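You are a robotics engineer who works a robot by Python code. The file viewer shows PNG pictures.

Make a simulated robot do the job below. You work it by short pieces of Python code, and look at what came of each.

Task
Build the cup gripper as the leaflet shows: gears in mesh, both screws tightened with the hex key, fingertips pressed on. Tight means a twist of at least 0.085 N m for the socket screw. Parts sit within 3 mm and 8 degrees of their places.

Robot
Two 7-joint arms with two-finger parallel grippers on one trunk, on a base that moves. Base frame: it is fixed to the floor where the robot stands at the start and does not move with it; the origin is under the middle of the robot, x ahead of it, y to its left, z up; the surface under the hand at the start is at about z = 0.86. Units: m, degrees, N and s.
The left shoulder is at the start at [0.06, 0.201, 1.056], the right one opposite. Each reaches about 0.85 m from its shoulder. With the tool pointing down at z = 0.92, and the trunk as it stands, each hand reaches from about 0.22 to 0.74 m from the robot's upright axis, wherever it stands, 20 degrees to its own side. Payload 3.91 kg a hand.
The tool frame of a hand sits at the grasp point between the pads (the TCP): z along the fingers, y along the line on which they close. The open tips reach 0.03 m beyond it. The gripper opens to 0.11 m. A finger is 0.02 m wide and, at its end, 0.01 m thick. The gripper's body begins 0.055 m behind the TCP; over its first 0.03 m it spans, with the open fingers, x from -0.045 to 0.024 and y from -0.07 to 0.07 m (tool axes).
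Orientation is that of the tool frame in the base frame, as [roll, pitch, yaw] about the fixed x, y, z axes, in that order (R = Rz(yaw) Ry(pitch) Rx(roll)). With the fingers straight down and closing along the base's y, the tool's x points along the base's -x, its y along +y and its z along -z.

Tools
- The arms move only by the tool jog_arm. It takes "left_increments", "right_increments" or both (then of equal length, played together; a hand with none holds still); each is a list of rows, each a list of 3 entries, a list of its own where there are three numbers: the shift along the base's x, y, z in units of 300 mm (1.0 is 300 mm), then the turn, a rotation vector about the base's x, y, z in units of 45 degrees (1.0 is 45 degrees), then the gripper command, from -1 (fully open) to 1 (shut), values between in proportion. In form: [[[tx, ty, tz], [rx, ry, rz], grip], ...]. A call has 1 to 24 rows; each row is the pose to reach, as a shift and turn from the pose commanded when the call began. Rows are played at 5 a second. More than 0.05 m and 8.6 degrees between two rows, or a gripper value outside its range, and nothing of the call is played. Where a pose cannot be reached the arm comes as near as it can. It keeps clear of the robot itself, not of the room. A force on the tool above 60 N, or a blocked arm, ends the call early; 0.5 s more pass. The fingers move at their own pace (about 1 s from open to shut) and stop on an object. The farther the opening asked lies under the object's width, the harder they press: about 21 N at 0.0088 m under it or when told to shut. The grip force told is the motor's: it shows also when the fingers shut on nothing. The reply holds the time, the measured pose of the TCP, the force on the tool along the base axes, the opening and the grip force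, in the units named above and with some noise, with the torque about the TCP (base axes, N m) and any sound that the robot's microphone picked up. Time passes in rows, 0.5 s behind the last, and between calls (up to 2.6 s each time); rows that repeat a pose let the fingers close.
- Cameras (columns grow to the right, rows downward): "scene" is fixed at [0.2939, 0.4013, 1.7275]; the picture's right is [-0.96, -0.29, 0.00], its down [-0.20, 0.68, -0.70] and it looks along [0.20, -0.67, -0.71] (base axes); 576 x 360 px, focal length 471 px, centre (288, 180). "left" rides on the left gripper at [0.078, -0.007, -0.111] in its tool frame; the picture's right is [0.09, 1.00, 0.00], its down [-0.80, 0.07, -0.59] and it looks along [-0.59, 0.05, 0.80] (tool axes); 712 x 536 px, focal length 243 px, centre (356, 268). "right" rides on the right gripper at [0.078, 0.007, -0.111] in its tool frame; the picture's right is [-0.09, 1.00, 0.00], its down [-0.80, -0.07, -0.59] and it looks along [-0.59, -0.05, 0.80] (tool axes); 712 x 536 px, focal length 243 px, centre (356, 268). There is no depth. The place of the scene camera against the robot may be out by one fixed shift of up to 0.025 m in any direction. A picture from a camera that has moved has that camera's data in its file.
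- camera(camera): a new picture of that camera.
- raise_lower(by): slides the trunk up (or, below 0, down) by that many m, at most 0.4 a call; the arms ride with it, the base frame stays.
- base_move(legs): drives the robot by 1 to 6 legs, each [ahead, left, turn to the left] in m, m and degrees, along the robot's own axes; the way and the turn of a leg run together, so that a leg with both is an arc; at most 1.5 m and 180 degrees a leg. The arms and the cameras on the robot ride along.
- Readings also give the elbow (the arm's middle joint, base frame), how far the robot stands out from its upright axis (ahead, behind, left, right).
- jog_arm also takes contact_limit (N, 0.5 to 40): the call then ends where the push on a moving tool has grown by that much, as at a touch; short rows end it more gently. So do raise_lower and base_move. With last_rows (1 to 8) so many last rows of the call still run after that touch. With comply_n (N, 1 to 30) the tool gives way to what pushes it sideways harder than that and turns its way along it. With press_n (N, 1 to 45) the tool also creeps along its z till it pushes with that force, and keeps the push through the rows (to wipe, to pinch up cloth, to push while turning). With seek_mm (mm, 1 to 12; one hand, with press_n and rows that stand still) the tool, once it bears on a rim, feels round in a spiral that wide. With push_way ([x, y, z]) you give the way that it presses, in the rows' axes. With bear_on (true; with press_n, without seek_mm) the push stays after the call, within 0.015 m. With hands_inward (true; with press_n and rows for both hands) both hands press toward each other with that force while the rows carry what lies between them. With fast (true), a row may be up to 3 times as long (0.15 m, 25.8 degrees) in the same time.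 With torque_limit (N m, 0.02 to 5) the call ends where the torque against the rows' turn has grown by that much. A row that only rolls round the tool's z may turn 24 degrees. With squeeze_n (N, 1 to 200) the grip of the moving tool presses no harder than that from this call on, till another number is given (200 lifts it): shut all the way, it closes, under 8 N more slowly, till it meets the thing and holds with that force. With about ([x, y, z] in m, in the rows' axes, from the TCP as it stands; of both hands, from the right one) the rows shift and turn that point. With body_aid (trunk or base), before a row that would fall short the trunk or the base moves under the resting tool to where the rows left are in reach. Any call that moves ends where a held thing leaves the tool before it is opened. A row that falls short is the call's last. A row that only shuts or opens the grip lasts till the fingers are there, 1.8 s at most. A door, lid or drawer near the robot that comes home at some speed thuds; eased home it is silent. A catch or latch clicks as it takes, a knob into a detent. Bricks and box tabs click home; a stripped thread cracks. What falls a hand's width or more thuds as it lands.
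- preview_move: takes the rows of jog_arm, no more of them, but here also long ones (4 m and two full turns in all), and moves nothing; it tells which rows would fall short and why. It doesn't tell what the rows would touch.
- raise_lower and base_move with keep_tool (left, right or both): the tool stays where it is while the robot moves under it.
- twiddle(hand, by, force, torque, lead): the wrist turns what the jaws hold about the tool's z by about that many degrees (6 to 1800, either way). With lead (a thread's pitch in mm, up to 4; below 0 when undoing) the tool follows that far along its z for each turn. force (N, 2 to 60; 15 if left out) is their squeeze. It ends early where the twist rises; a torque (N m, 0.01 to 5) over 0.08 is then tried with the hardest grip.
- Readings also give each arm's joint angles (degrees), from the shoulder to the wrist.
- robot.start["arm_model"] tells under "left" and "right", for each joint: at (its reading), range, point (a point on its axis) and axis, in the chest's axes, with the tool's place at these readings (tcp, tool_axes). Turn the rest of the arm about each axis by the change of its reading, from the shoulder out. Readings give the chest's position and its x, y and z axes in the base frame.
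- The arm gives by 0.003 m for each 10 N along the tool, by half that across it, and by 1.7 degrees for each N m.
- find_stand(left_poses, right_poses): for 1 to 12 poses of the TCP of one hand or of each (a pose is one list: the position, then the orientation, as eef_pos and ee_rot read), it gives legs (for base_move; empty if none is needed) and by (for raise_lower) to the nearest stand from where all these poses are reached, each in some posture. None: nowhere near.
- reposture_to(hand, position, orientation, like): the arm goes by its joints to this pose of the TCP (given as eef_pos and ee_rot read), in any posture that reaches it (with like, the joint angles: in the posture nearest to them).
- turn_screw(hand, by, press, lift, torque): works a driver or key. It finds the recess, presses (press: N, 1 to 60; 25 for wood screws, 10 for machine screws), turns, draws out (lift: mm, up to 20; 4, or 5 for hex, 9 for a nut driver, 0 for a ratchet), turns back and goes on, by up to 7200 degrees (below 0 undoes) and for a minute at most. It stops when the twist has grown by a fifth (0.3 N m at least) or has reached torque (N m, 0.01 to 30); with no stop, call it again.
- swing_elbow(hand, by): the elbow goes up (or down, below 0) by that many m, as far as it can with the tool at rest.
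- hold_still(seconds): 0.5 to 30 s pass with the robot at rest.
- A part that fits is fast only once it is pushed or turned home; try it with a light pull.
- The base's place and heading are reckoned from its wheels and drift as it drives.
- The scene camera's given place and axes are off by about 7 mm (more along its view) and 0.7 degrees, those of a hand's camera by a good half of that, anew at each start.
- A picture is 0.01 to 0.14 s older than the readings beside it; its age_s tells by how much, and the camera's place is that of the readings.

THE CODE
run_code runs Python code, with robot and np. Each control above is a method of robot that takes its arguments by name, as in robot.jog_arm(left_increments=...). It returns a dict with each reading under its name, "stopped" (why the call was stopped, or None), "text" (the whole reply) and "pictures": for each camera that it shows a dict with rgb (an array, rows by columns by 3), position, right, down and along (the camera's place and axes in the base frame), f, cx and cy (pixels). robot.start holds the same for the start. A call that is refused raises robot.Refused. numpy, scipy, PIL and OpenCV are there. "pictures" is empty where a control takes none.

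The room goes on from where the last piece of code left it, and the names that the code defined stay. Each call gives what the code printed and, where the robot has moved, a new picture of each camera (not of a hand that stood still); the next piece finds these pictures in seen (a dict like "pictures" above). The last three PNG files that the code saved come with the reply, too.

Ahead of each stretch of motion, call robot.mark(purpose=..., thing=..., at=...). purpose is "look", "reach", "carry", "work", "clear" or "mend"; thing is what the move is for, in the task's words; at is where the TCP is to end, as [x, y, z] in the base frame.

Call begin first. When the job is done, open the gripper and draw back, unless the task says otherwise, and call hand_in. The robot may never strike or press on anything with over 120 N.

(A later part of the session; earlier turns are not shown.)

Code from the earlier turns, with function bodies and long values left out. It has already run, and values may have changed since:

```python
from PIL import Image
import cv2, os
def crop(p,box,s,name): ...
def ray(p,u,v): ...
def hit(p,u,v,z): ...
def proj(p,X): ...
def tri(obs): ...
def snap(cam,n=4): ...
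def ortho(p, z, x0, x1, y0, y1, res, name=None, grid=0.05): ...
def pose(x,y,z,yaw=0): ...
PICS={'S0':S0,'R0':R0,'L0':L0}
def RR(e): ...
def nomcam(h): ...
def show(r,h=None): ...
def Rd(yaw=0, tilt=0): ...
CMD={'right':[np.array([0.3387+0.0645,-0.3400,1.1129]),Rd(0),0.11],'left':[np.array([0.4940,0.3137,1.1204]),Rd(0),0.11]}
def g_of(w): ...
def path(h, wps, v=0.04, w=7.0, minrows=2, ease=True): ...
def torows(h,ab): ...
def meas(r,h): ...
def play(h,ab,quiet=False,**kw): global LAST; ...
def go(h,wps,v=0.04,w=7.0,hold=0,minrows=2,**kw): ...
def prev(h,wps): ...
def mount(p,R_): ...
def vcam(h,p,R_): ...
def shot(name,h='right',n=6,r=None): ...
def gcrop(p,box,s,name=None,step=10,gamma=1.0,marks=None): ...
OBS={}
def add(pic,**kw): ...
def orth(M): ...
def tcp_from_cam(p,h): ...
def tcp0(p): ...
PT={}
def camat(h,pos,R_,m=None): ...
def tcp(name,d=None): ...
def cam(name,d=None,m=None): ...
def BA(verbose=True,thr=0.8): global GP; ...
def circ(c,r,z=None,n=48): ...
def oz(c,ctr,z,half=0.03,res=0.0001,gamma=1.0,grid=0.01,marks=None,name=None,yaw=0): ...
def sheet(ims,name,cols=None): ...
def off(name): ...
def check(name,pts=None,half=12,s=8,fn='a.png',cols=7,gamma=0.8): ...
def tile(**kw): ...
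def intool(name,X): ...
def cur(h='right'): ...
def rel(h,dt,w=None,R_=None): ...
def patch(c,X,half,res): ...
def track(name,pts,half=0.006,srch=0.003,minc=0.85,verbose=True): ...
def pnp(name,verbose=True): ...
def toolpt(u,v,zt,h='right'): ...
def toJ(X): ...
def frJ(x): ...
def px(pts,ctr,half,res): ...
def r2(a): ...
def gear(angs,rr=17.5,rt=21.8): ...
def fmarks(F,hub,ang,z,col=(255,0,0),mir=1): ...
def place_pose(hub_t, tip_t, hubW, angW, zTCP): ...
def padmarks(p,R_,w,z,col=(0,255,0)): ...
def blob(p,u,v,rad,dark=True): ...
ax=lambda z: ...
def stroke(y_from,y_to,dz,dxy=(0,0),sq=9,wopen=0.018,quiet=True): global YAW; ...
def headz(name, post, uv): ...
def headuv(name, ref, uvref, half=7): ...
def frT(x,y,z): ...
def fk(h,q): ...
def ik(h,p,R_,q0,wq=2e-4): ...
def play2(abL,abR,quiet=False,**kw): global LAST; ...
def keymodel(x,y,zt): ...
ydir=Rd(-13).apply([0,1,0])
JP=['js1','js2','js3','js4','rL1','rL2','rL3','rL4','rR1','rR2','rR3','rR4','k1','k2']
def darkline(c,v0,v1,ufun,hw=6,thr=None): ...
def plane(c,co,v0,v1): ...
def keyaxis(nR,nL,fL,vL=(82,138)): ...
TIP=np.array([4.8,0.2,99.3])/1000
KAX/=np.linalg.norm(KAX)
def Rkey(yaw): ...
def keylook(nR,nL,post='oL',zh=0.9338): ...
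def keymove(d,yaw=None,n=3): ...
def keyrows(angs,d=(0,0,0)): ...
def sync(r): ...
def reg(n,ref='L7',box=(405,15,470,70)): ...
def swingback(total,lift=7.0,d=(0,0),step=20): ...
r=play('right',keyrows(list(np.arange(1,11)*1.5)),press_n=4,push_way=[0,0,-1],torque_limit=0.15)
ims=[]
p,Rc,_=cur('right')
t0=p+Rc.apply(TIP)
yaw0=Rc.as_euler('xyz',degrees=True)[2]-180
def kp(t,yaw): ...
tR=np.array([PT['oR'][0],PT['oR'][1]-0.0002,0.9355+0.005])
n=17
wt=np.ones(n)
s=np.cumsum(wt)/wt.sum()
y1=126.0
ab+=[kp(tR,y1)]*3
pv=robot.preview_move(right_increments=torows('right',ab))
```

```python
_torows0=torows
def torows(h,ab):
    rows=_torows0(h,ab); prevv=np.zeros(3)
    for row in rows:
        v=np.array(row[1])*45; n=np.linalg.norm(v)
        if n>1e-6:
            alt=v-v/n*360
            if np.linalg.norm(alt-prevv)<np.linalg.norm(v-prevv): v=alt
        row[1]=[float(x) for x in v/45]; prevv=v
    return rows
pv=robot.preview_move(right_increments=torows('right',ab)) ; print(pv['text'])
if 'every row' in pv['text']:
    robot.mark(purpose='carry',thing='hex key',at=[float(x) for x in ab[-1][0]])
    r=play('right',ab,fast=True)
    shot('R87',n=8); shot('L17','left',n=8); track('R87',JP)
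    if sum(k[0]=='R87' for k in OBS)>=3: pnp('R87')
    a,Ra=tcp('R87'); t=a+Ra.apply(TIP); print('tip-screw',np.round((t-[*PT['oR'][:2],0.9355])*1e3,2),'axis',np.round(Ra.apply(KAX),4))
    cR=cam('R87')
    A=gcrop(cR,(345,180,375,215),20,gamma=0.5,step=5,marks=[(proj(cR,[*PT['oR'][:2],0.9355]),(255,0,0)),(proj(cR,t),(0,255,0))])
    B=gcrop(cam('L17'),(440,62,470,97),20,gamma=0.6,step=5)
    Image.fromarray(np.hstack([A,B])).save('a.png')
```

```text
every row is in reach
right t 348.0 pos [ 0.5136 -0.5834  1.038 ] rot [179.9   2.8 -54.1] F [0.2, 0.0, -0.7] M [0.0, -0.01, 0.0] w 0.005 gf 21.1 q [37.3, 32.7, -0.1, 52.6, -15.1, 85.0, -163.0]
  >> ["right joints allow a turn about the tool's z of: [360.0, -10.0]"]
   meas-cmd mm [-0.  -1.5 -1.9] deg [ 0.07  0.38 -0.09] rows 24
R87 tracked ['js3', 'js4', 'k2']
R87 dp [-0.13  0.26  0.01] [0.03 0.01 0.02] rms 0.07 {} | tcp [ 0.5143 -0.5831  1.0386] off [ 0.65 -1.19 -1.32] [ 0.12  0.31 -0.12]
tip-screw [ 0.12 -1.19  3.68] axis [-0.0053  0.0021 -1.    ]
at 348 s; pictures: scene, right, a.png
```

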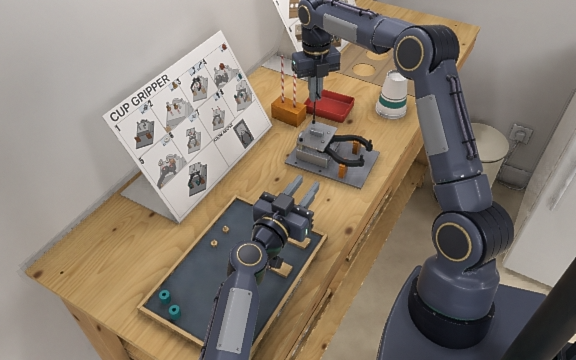

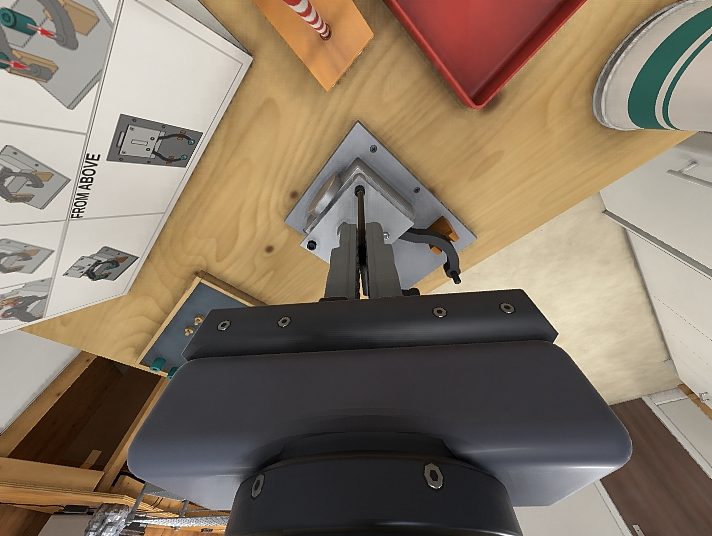

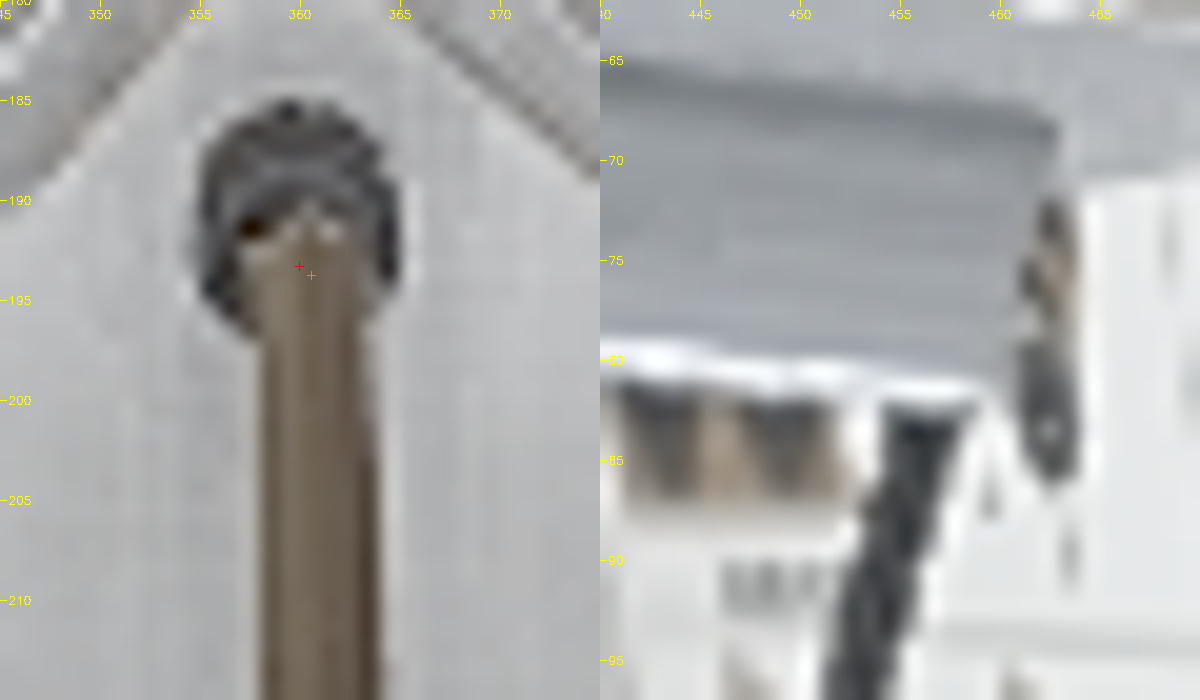

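```python
p,Rc,_=cur('right')
robot.mark(purpose='work',thing='right socket screw',at=[float(p[0]),float(p[1]),float(p[2]-0.009)])
r=play('right',keyrows([0],(0.1,0.3,-1.5))+keyrows([0,0],(0.15,0.5,-2.5)))
def keylookR(n,zh=0.9355):
    shot(n,n=8); track(n,JP,verbose=False)
    if sum(k[0]==n for k in OBS)>=3: pnp(n)
    a,Ra=tcp(n); t=a+Ra.apply(TIP); print('tip-screw',np.round((t-[*PT['oR'][:2],zh])*1e3,2),'axis',np.round(Ra.apply(KAX),4))
    cR=cam(n)
    A=gcrop(cR,(345,180,375,215),20,gamma=0.5,step=5,marks=[(proj(cR,[*PT['oR'][:2],zh]),(255,0,0)),(proj(cR,t),(0,255,0))])
    B=gcrop(cR,(335,180,395,320),5,gamma=0.5)
    Image.fromarray(np.hstack([A,B])).save('a.png')
keylookR('R88')
```

```text
right t 348.8 pos [ 0.5134 -0.5843  1.0368] rot [179.9   2.8 -54.1] F [-0.2, 0.7, 0.3] M [-0.02, 0.04, 0.0] w 0.005 gf 20.8 q [37.4, 32.6, -0.1, 53.1, -15.0, 84.5, -163.0]
  >> ["right joints allow a turn about the tool's z of: [360.0, -10.0]"]
   meas-cmd mm [-0.4 -2.9 -0.6] deg [ 0.07  0.38 -0.09] rows 3
R88 dp [0.2  0.42 0.01] [ 0.03 -0.02  0.01] rms 0.07 {} | tcp [ 0.5138 -0.5829  1.0365] off [-0.02 -1.46 -0.93] [ 0.1   0.32 -0.16]
tip-screw [-0.42 -0.99  1.57] axis [-0.0056  0.0017 -1.    ]
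at 349 s; pictures: scene, a.png
```

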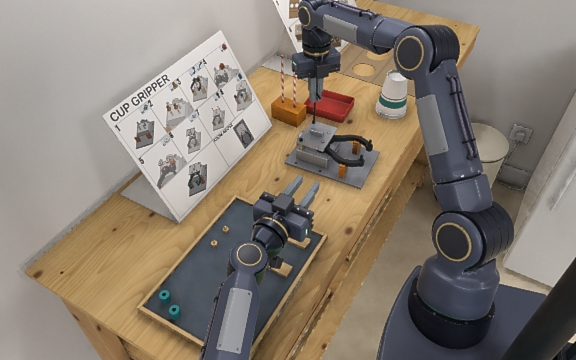

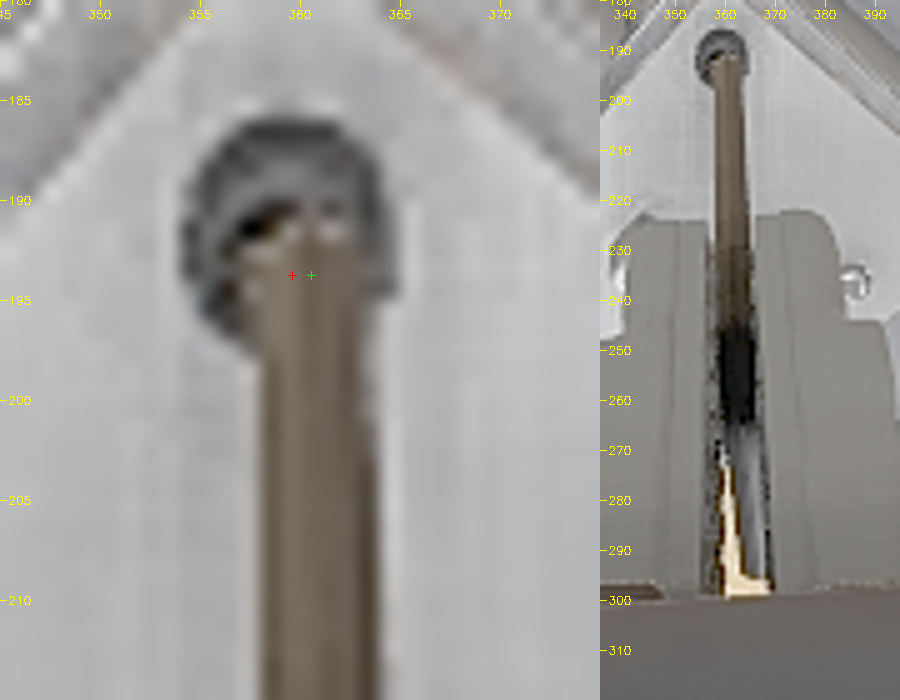

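```python
r=play('right',keyrows([0,0],(0.7,0.55,-0.3)))
keylookR('R89')
```

```text
right t 349.2 pos [ 0.5137 -0.5814  1.0351] rot [179.9   2.7 -54.1] F [0.1, 0.3, -0.7] M [-0.01, -0.01, 0.03] w 0.005 gf 21.2 q [37.3, 32.7, -0.1, 53.2, -15.1, 84.5, -162.8]
  >> ["right joints allow a turn about the tool's z of: [360.0, -10.0]"]
   meas-cmd mm [-0.8 -0.5 -2. ] deg [-0.01  0.33 -0.09] rows 2
R89 dp [ 0.17 -0.13  0.08] [ 0.   -0.02  0.01] rms 0.07 {} | tcp [ 0.5142 -0.5816  1.0356] off [-0.27 -0.74 -1.49] [ 0.05  0.28 -0.13]
tip-screw [0.09 0.19 0.71] axis [-4.9e-03  9.0e-04 -1.0e+00]
at 349 s; pictures: scene, a.png
```

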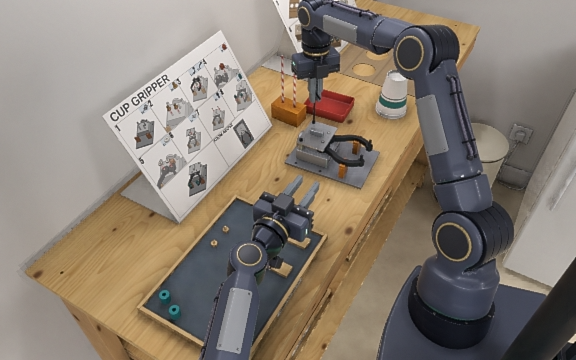

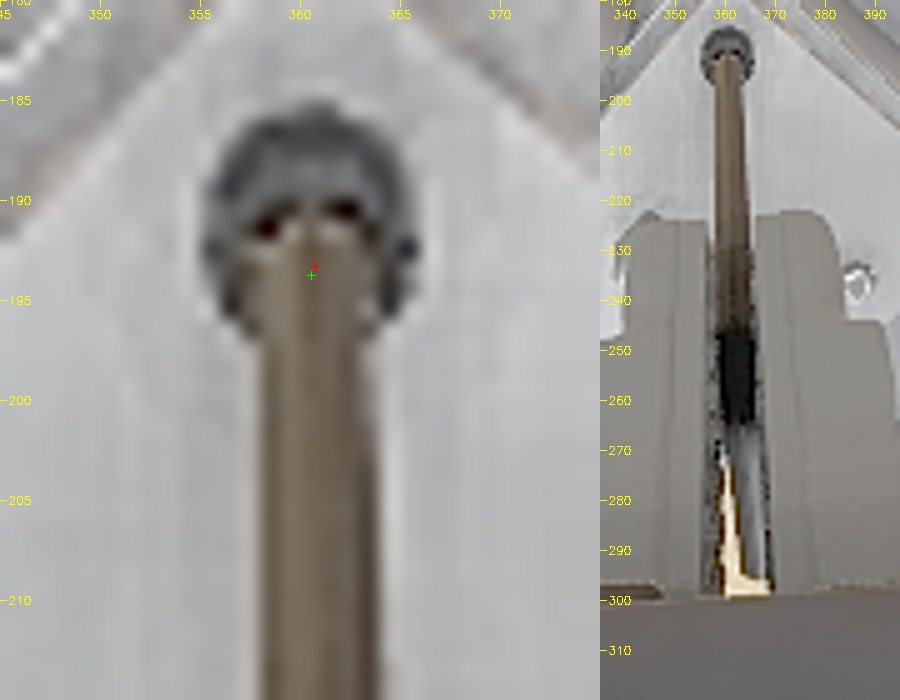

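```python
ab=keyrows([0,0,1.5,3.5,6,9]+list(9+np.arange(1,19)*4.5))
r=play('right',ab,press_n=4,push_way=[0,0,-1],torque_limit=0.06)
if r['stopped']: sync(r)
keylookR('R90')
```

```text
right t 354.4 pos [ 0.5146 -0.5827  1.0318] rot [-179.8    2.8 -143.8] F [1.4, 0.5, 3.7] M [-0.03, -0.1, -0.03] w 0.005 gf 21.1 q [30.4, 30.7, -14.4, 57.8, -4.8, 77.8, -78.2]
  >> ["right joints allow a turn about the tool's z of: [270.0, -100.0]"]
   meas-cmd mm [-0.5 -1.9 -5.3] deg [ 0.14 -0.24  0.19] rows 24
R90 dp [-0.49  0.37  0.3 ] [0.03 0.   0.08] rms 0.28 {} | tcp [ 0.5141 -0.5821  1.0326] off [-1.03 -1.3  -4.51] [ 0.15 -0.28  0.21]
tip-screw [ 0.3  -0.19 -2.31] axis [ 0.0048  0.0026 -1.    ]
at 354 s; pictures: scene, right, a.png
```

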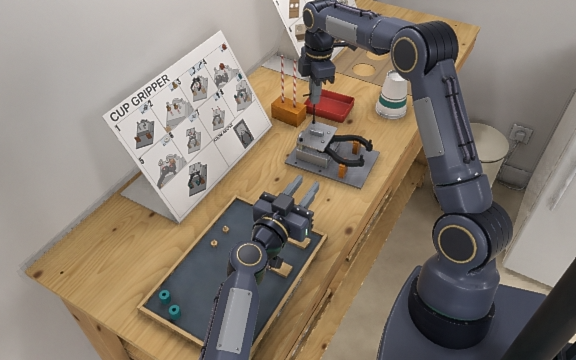

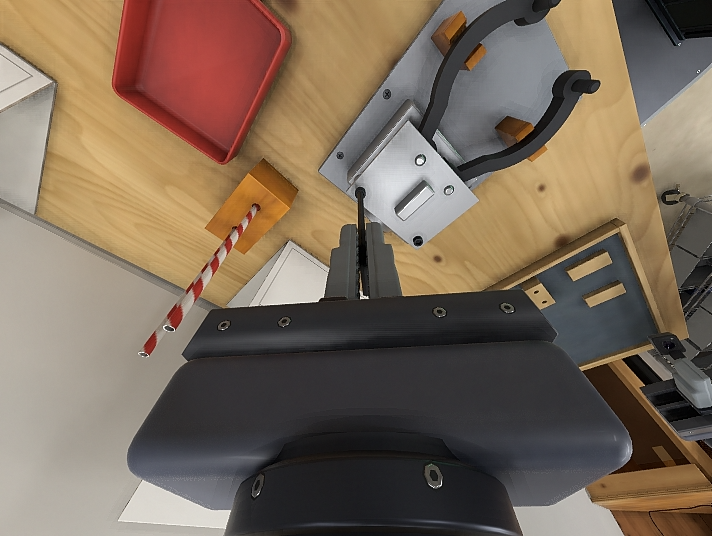

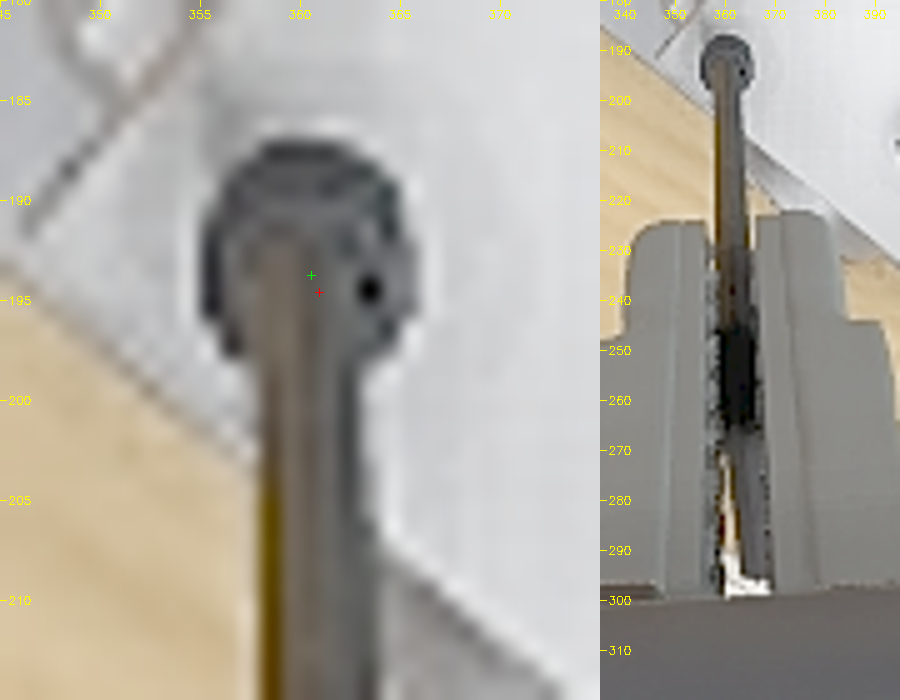

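```python
CMD['right'][0]=CMD['right'][0]+[0,0,-0.0045]
r=play('right',keyrows([0,2]+list(2+np.arange(1,23)*5.5)),press_n=5.5,push_way=[0,0,-1],torque_limit=0.06)
if r['stopped']: sync(r)
keylookR('R91')
```

```text
right t 359.7 pos [ 0.5127 -0.5829  1.0313] rot [179.8   2.9  93. ] F [1.4, -0.5, 4.7] M [-0.03, -0.07, 0.02] w 0.005 gf 21.3 q [16.1, 33.5, -38.4, 59.6, 4.9, 75.5, 40.0]
  >> ["right joints allow a turn about the tool's z of: [150.0, -230.0]"]
   meas-cmd mm [-2.2 -1.3 -1.3] deg [-0.36 -0.39  0.01] rows 24
R91 dp [ 0.69  0.05 -0.  ] [-0.01 -0.04 -0.04] rms 0.11 {} | tcp [ 0.5138 -0.5822  1.0321] off [-1.14 -0.59 -0.48] [-0.37 -0.37 -0.02]
tip-screw [ 0.35 -0.38 -2.78] axis [ 0.0064 -0.0065 -1.    ]
at 360 s; pictures: scene, right, left, a.png
```

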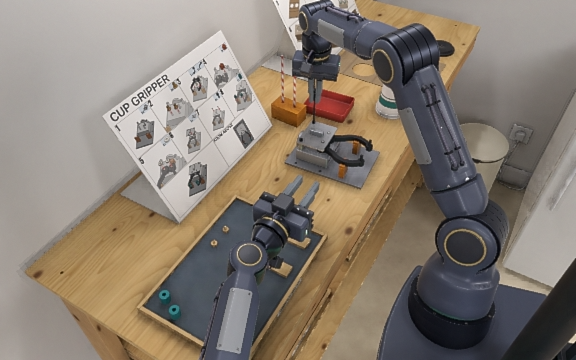

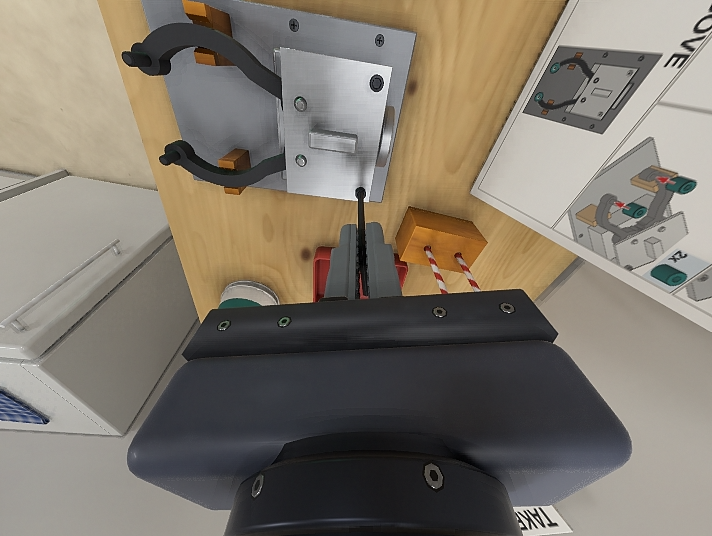

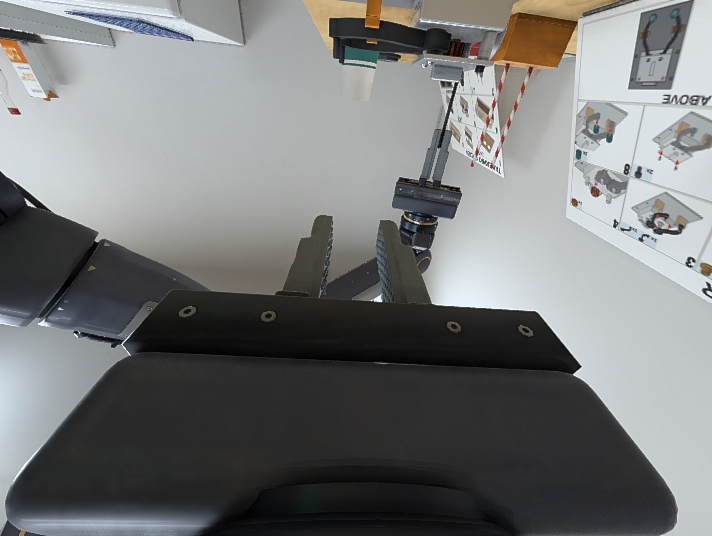

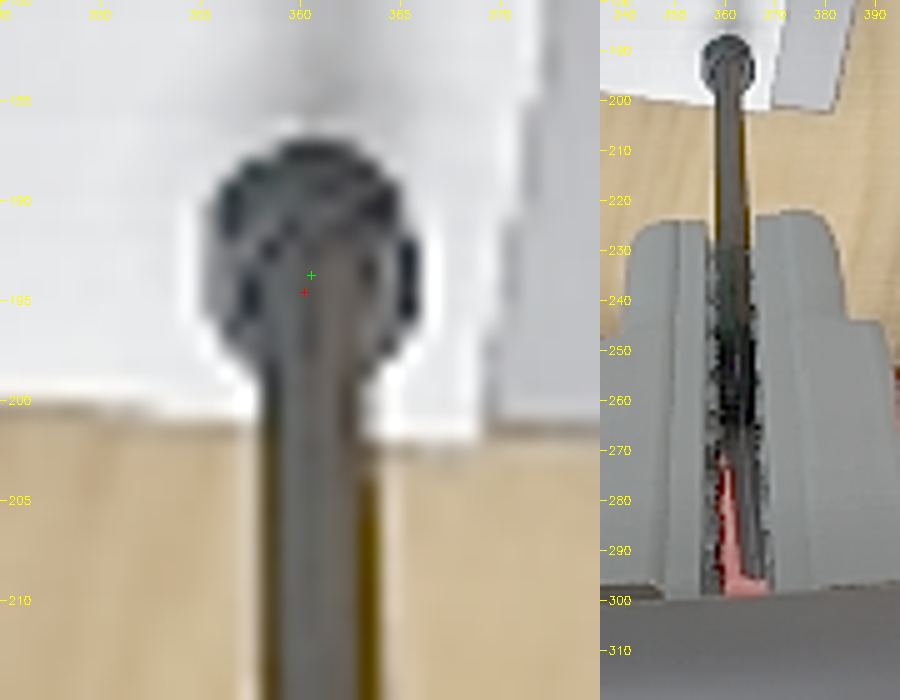

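```python
r=play('right',keyrows(list(np.arange(1,25)*5.8)),press_n=5,push_way=[0,0,-1],torque_limit=0.06)
if r['stopped']: sync(r)
keylookR('R92')
```

```text
right t 365.0 pos [ 0.513  -0.5835  1.0275] rot [179.9   2.6 -46. ] F [0.2, -0.6, 4.4] M [0.0, 0.05, 0.04] w 0.005 gf 20.6 q [10.5, 43.2, -62.4, 54.1, 26.7, 85.3, 168.6]
  >> ["right joints allow a turn about the tool's z of: [10.0, -360.0]"]
   meas-cmd mm [-1.4 -2.6 -5.1] deg [-0.13  0.25  0.21] rows 24
R92 dp [0.47 0.57 0.47] [ 0.06 -0.02 -0.03] rms 0.12 {} | tcp [ 0.514  -0.5816  1.0284] off [-0.41 -0.65 -4.2 ] [-0.08  0.26  0.15]
tip-screw [-0.    0.06 -6.5 ] axis [-0.0045 -0.0015 -1.    ]
at 365 s; pictures: scene, right, a.png
```

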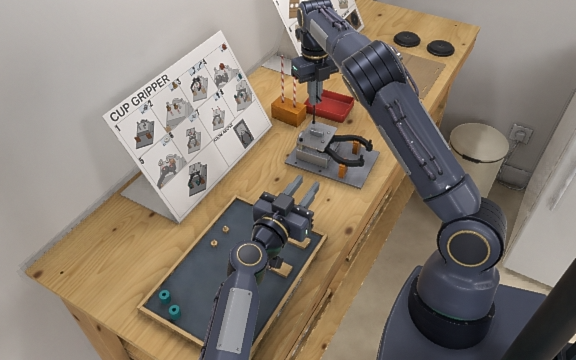

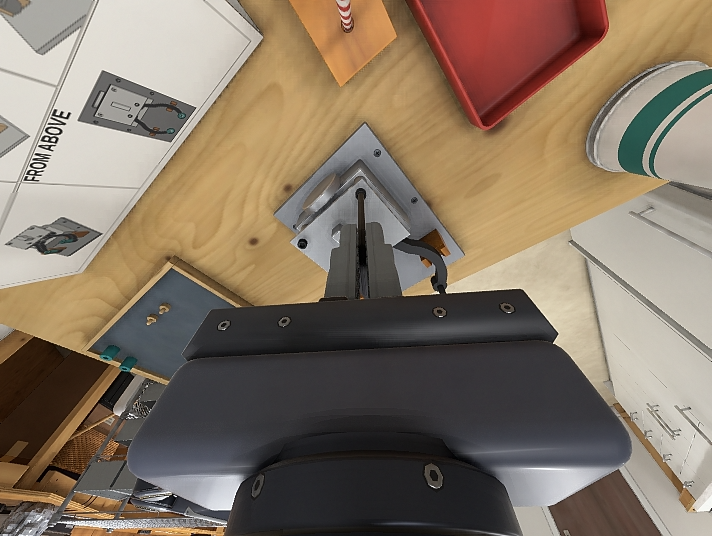

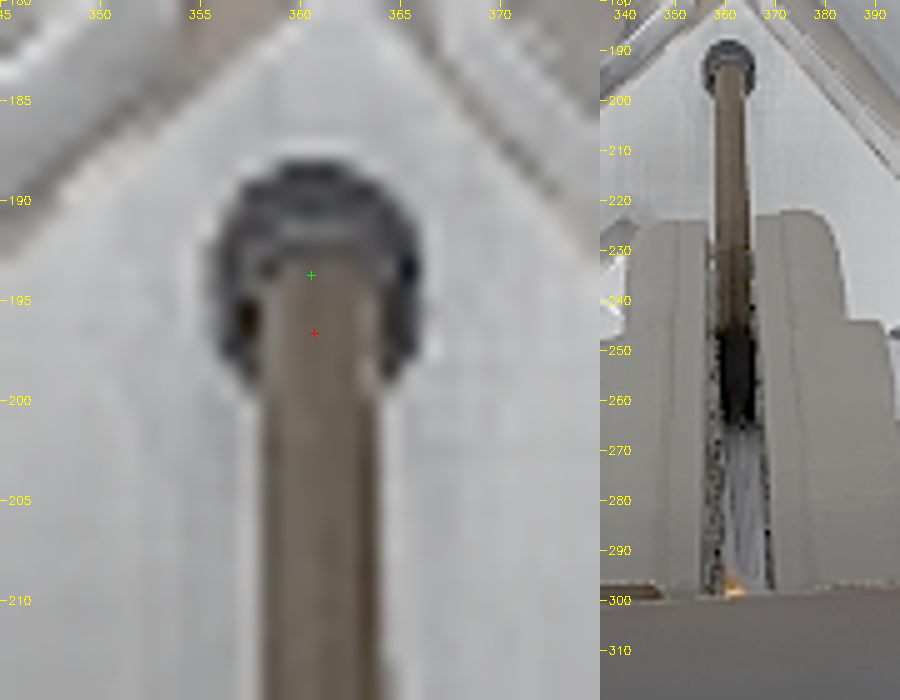

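```python
CMD['right'][0]=CMD['right'][0]+[0,0,-0.0045]
ab=keyrows([-2],(0,0,4))+keyrows([-2],(0,0,8.5))+keyrows([-3],(0,0,9))
n=15; wt=np.ones(n); wt[0]=0.3; wt[1]=0.75; wt[-2]=0.6; wt[-1]=0.2
for a_ in 3+np.cumsum(wt)/wt.sum()*242: ab+=keyrows([-a_],(0,0,9))
ab+=keyrows([-245,-245],(0,0,8))
r=play('right',ab,fast=True)
keylookR('R93',0.933)
```

```text
right t 369.1 pos [ 0.5163 -0.5804  1.0353] rot [ 179.8    2.3 -161.3] F [0.1, -0.3, -0.2] M [0.03, 0.02, 0.0] w 0.005 gf 21.2 q [30.3, 30.6, -14.0, 57.4, -5.7, 78.2, -60.1]
  >> ["right joints allow a turn about the tool's z of: [250.0, -120.0]"]
   meas-cmd mm [ 1.1  0.5 -0.8] deg [ 0.28  0.33 -0.09] rows 20
R93 dp [-0.35 -0.56 -0.06] [-0.02  0.03  0.03] rms 0.11 {} | tcp [ 0.5152 -0.5822  1.0357] off [ 0.02 -1.23 -0.37] [ 0.26  0.32 -0.05]
tip-screw [0.32 0.07 3.34] axis [-0.0055  0.0046 -1.    ]
at 369 s; pictures: scene, right, a.png
```

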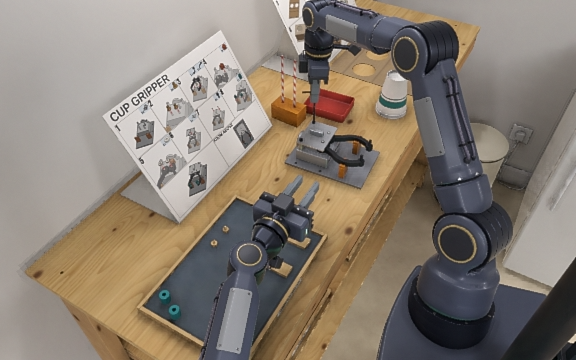

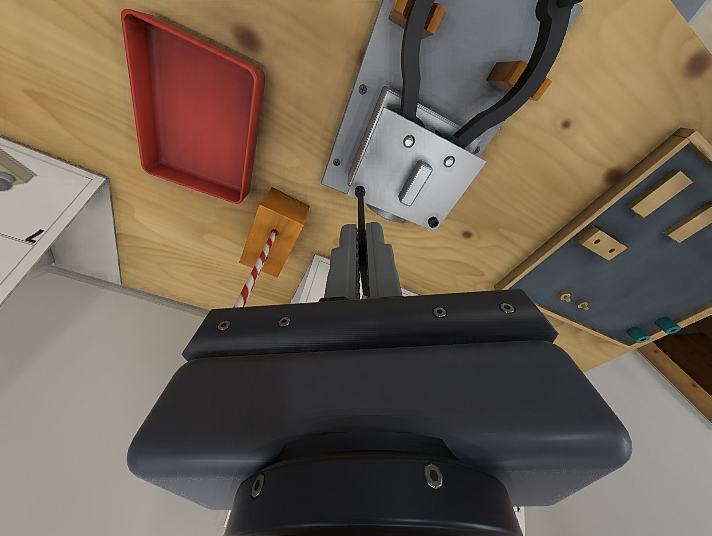

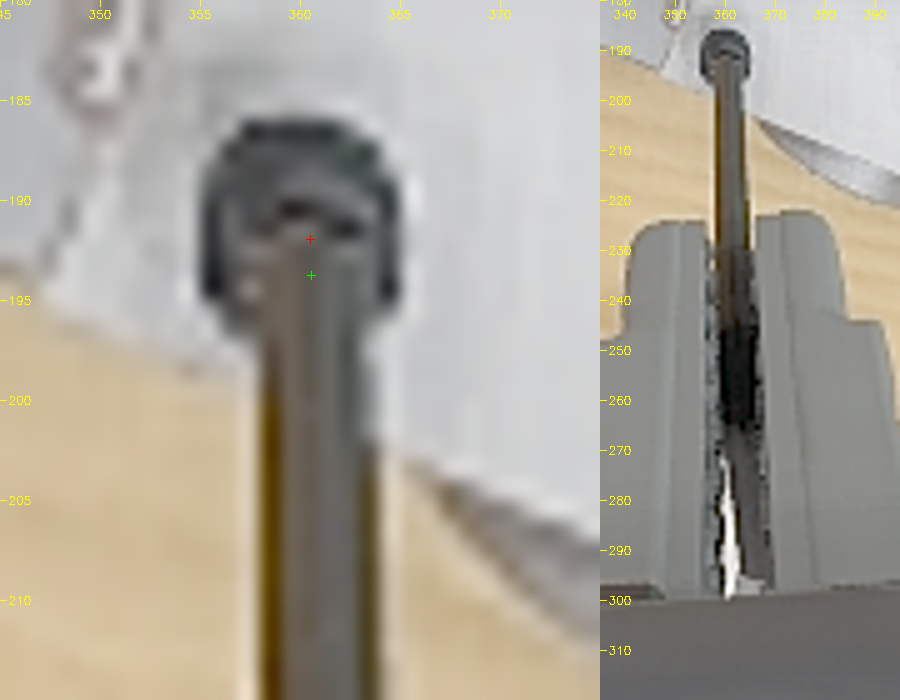

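```python
ab=keyrows([0],(-0.15,-0.4,-1.5))+keyrows([0,0,1.5,3.5,6,9]+list(9+np.arange(1,18)*4.0),(-0.15,-0.4,-2))
r=play('right',ab,press_n=4.5,push_way=[0,0,-1],torque_limit=0.06)
if r['stopped']: sync(r)
keylookR('R94',0.933)
```

```text
right t 374.4 pos [ 0.5146 -0.5824  1.0285] rot [-179.8    2.6  121.8] F [0.3, -1.0, 4.1] M [-0.02, -0.02, 0.0] w 0.005 gf 20.8 q [20.9, 31.7, -29.1, 60.3, -0.1, 74.4, 13.8]
  >> ["right joints allow a turn about the tool's z of: [180.0, -200.0]"]
   meas-cmd mm [-0.4 -0.5 -5.6] deg [-0.08 -0.02 -0.01] rows 24
tip-screw [ 0.24  0.38 -3.67] axis [ 3.0e-04 -1.5e-03 -1.0e+00]
at 374 s; pictures: scene, right, a.png
```

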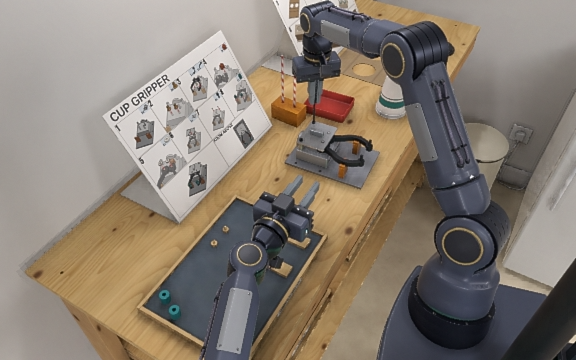

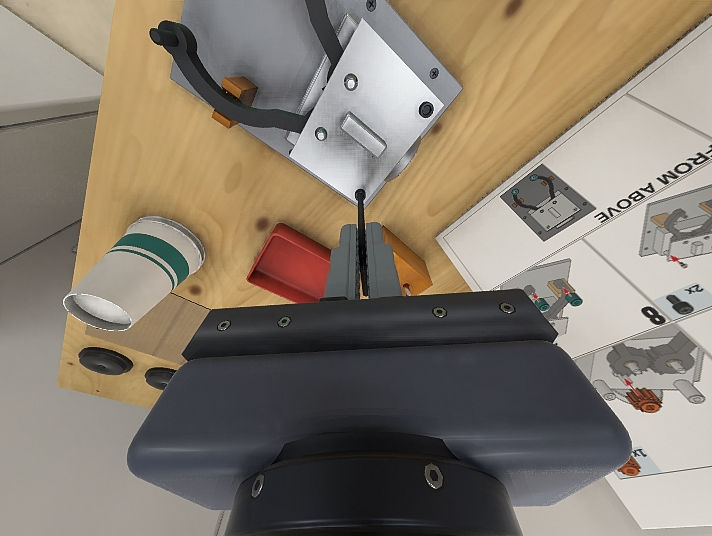

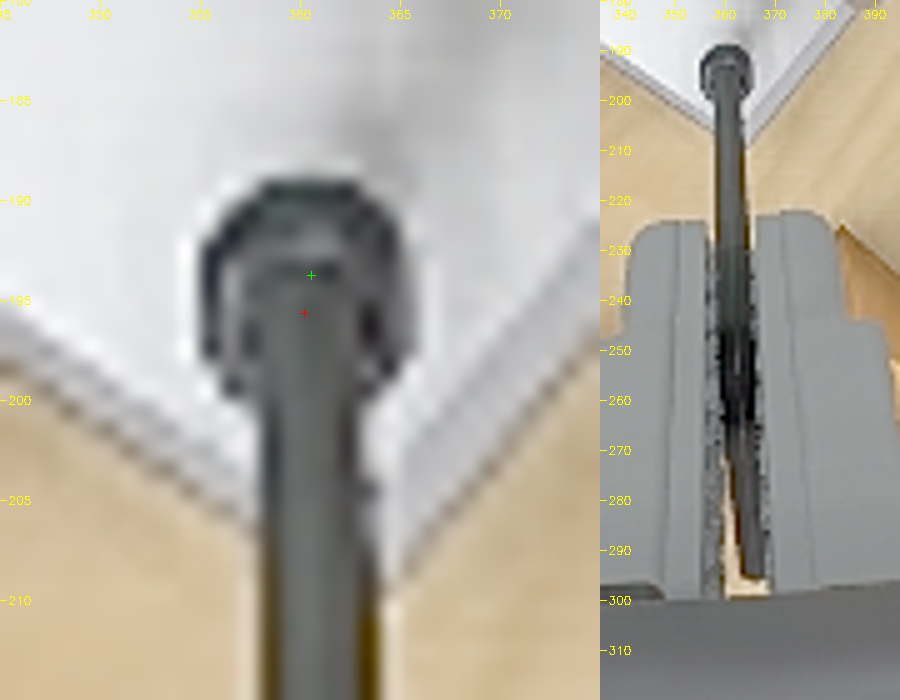

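```python
CMD['right'][0]=CMD['right'][0]+[0,0,-0.0056]
r=play('right',keyrows(np.arange(1,25)*4.5),press_n=4,push_way=[0,0,-1],torque_limit=0.06)
if r['stopped']: sync(r)
keylookR('R95',0.933)
```

```text
right t 378.9 pos [ 0.5133 -0.5834  1.0282] rot [179.6   2.4  51.4] F [0.5, 0.6, 1.6] M [0.02, -0.04, -0.01] w 0.005 gf 20.7 q [14.6, 35.6, -42.9, 58.2, 8.1, 77.6, 80.0]
STOPPED: stopped in row 17 (right hand): the torque grew by the amount asked; the commanded pose is now the measured one
  >> ["right joints allow a turn about the tool's z of: [110.0, -270.0]", 'stopped in row 17 (right hand): the torque grew by the amount asked; the commanded pose is now the measured one']
   meas-cmd mm [-1.  -1.6 -0.3] deg [-0.42 -0.42 37.62] rows 24
R95 dp [-0.41  1.27  0.17] [ 0.06  0.04 -0.04] rms 0.2 {} | tcp [ 0.5135 -0.5817  1.0285] off [0.21 1.7  0.3 ] [ 0.07  0.07 -0.02]
tip-screw [ 0.53  0.37 -3.91] axis [ 0.0079 -0.0033 -1.    ]
at 379 s; pictures: scene, right, a.png
```

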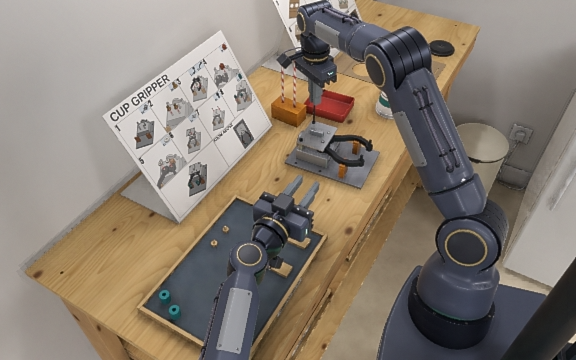

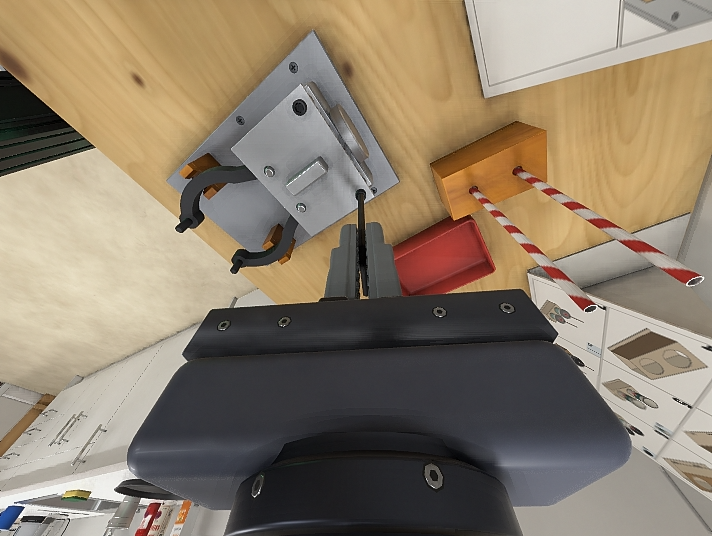

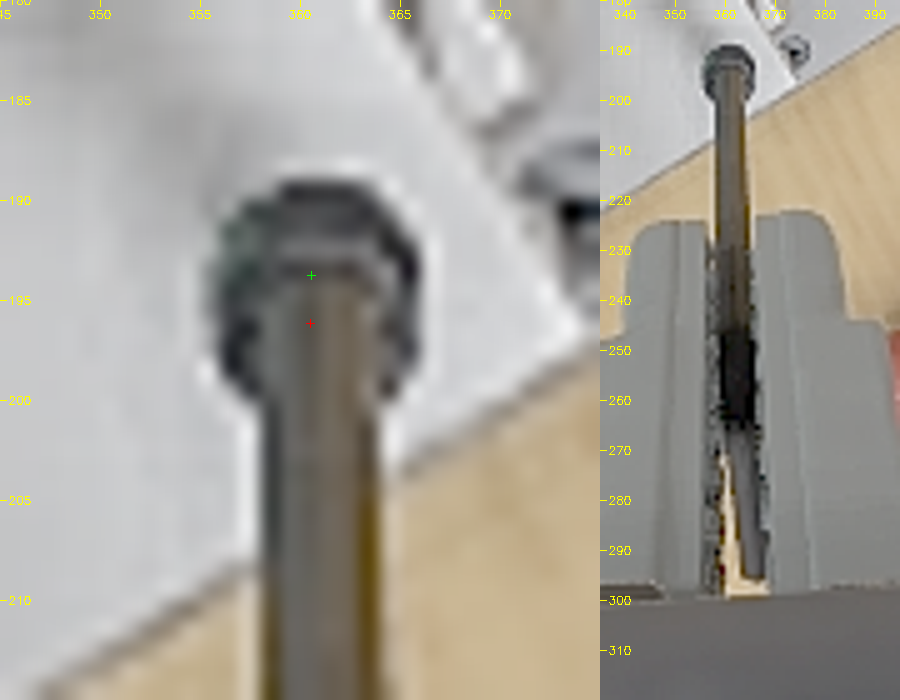

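```python
r=play('right',keyrows(list(np.arange(1,19)*2.0)),press_n=4,push_way=[0,0,-1],torque_limit=0.18)
if r['stopped']: sync(r)
shot('R96',n=6)
ims=[gcrop(cam(n),(340,180,385,305),7,gamma=0.5) for n in ('R86','R95','R96')]
Image.fromarray(np.hstack(ims)).save('b.png')
```

```text
right t 383.0 pos [ 0.5135 -0.5829  1.0282] rot [179.6   2.5  15.9] F [-0.4, -1.4, 3.7] M [-0.05, 0.01, 0.14] w 0.005 gf 20.8 q [12.7, 38.3, -49.4, 56.4, 13.4, 80.4, 112.9]
  >> ["right joints allow a turn about the tool's z of: [70.0, -310.0]"]
   meas-cmd mm [-0.  -0.1  0. ] deg [-0.03  0.1   0.5 ] rows 18
at 383 s; pictures: scene, right, b.png
```

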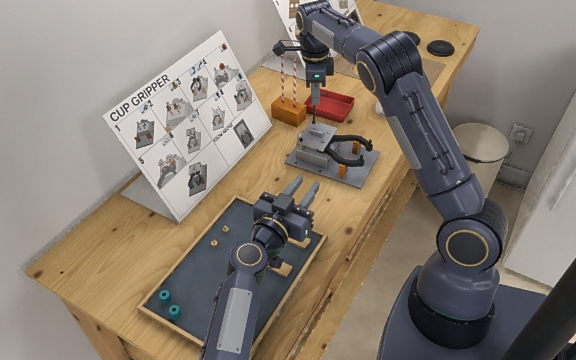

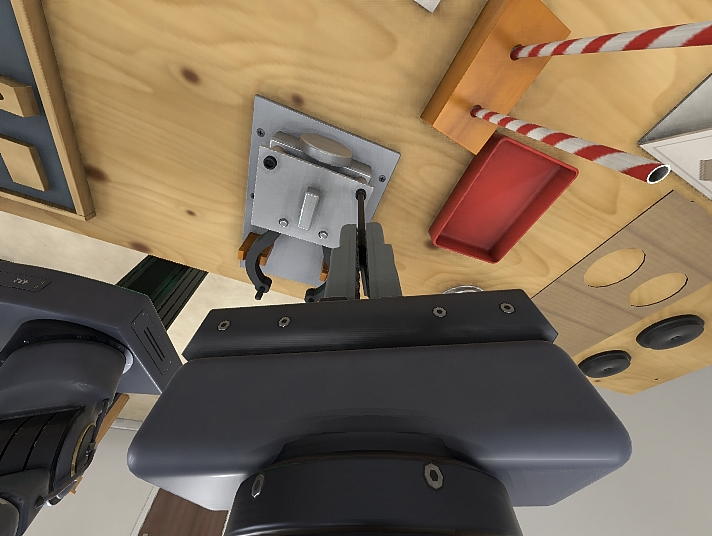

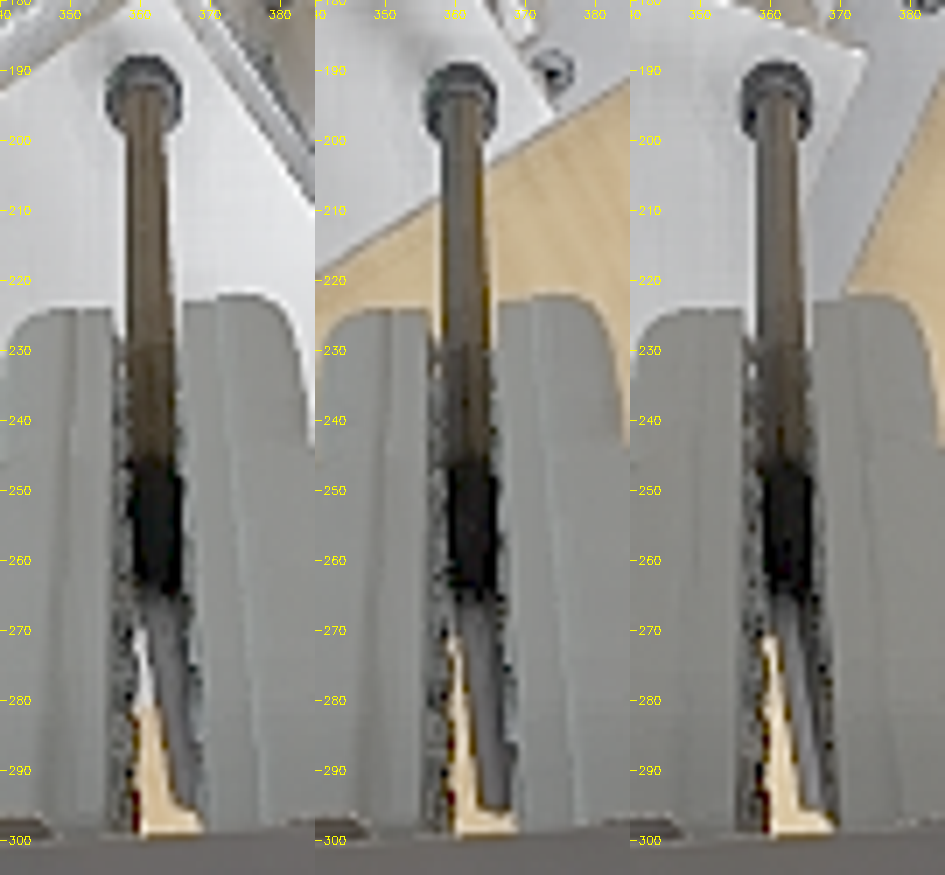

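```python
a,Ra=tcp('R72'); tipHO=a+Ra.apply(np.array([0.55,-0.2,99.3])/1000); print('tipHO',tipHO, off('R72'))
p,Rc,_=cur('right'); t0=p+Rc.apply(TIP); yaw0=Rc.as_euler('xyz',degrees=True)[2]-180; print(yaw0,t0)
tc=tipHO-np.array([-0.0003,0.0003,-0.0005])
ab=keyrows([-2.5])+keyrows([-3],(0,0,4))+keyrows([-3],(0,0,10))+keyrows([-3],(0,0,20))
tA=t0+[0,0,0.03]; tB=tc-ydir*0.03
n=13; wt=np.ones(n); wt[0]=0.35; wt[1]=0.75; wt[-2]=0.8; wt[-1]=0.55; s=np.cumsum(wt)/wt.sum()
for si in s:
    t=tA+(tB-tA)*si; t[2]=tA[2]+(tB[2]-tA[2])*min(1,si*1.3)
    ab.append(kp(t,yaw0+3+(-13-yaw0-3)*min(1,si*1.06)))
for dd in (0.018,0.009,0.003,0,0,0): ab.append(kp(tc-ydir*dd,-13))
pv=robot.preview_move(right_increments=torows('right',ab)) ; print(len(ab),pv['text'])
if 'every row' in pv['text']:
    robot.mark(purpose='carry',thing='hex key',at=[float(x) for x in ab[-1][0]])
    r=play('right',ab,fast=True); show(r,'left')
    shot('R97',n=6); shot('L18','left',n=6)
    A=gcrop(PICS['L6'],(310,150,420,310),5,gamma=0.7); B=gcrop(PICS['L18'],(310,150,420,310),5,gamma=0.7)
    Image.fromarray(np.hstack([A,B])).save('a.png')
    A=gcrop(PICS['R72'],(325,180,405,310),7,gamma=0.7); B=gcrop(PICS['R97'],(325,180,405,310),7,gamma=0.7)
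    Image.fromarray(np.hstack([A,B])).save('b.png')
```

```text
tipHO [ 0.44823512 -0.25779049  0.99332881] (array([-7.10497408e-04,  1.23024309e-03, -7.47293553e-05]), array([0.3024276 , 0.19410112, 0.15172055]))
-164.6 [ 0.51439593 -0.5834589   0.92878991]
23 every row is in reach
right t 387.9 pos [ 0.4493 -0.2547  1.0932] rot [-179.7    2.7  167.2] F [0.4, 0.3, -0.1] M [-0.02, -0.01, 0.02] w 0.005 gf 20.5 q [-25.0, 3.1, -19.3, 104.5, -21.0, 73.0, 24.3]
  >> ["right joints allow a turn about the tool's z of: [150.0, -190.0]"]
   meas-cmd mm [ 0.3  3.4 -0. ] deg [-0.17 -0.15  0.19] rows 23
left t 387.9 pos [ 0.4536 -0.2359  1.0358] rot [-143.3   89.8  113.6] F [-0.3, 0.0, -0.6] M [0.03, -0.01, -0.02] w 0.0276 gf 0.0 q [13.9, 92.4, 74.0, 94.2, -17.3, 22.0, -78.6]
  >> ["right joints allow a turn about the tool's z of: [150.0, -190.0]"]
at 388 s; pictures: scene, right, a.png, b.png
```

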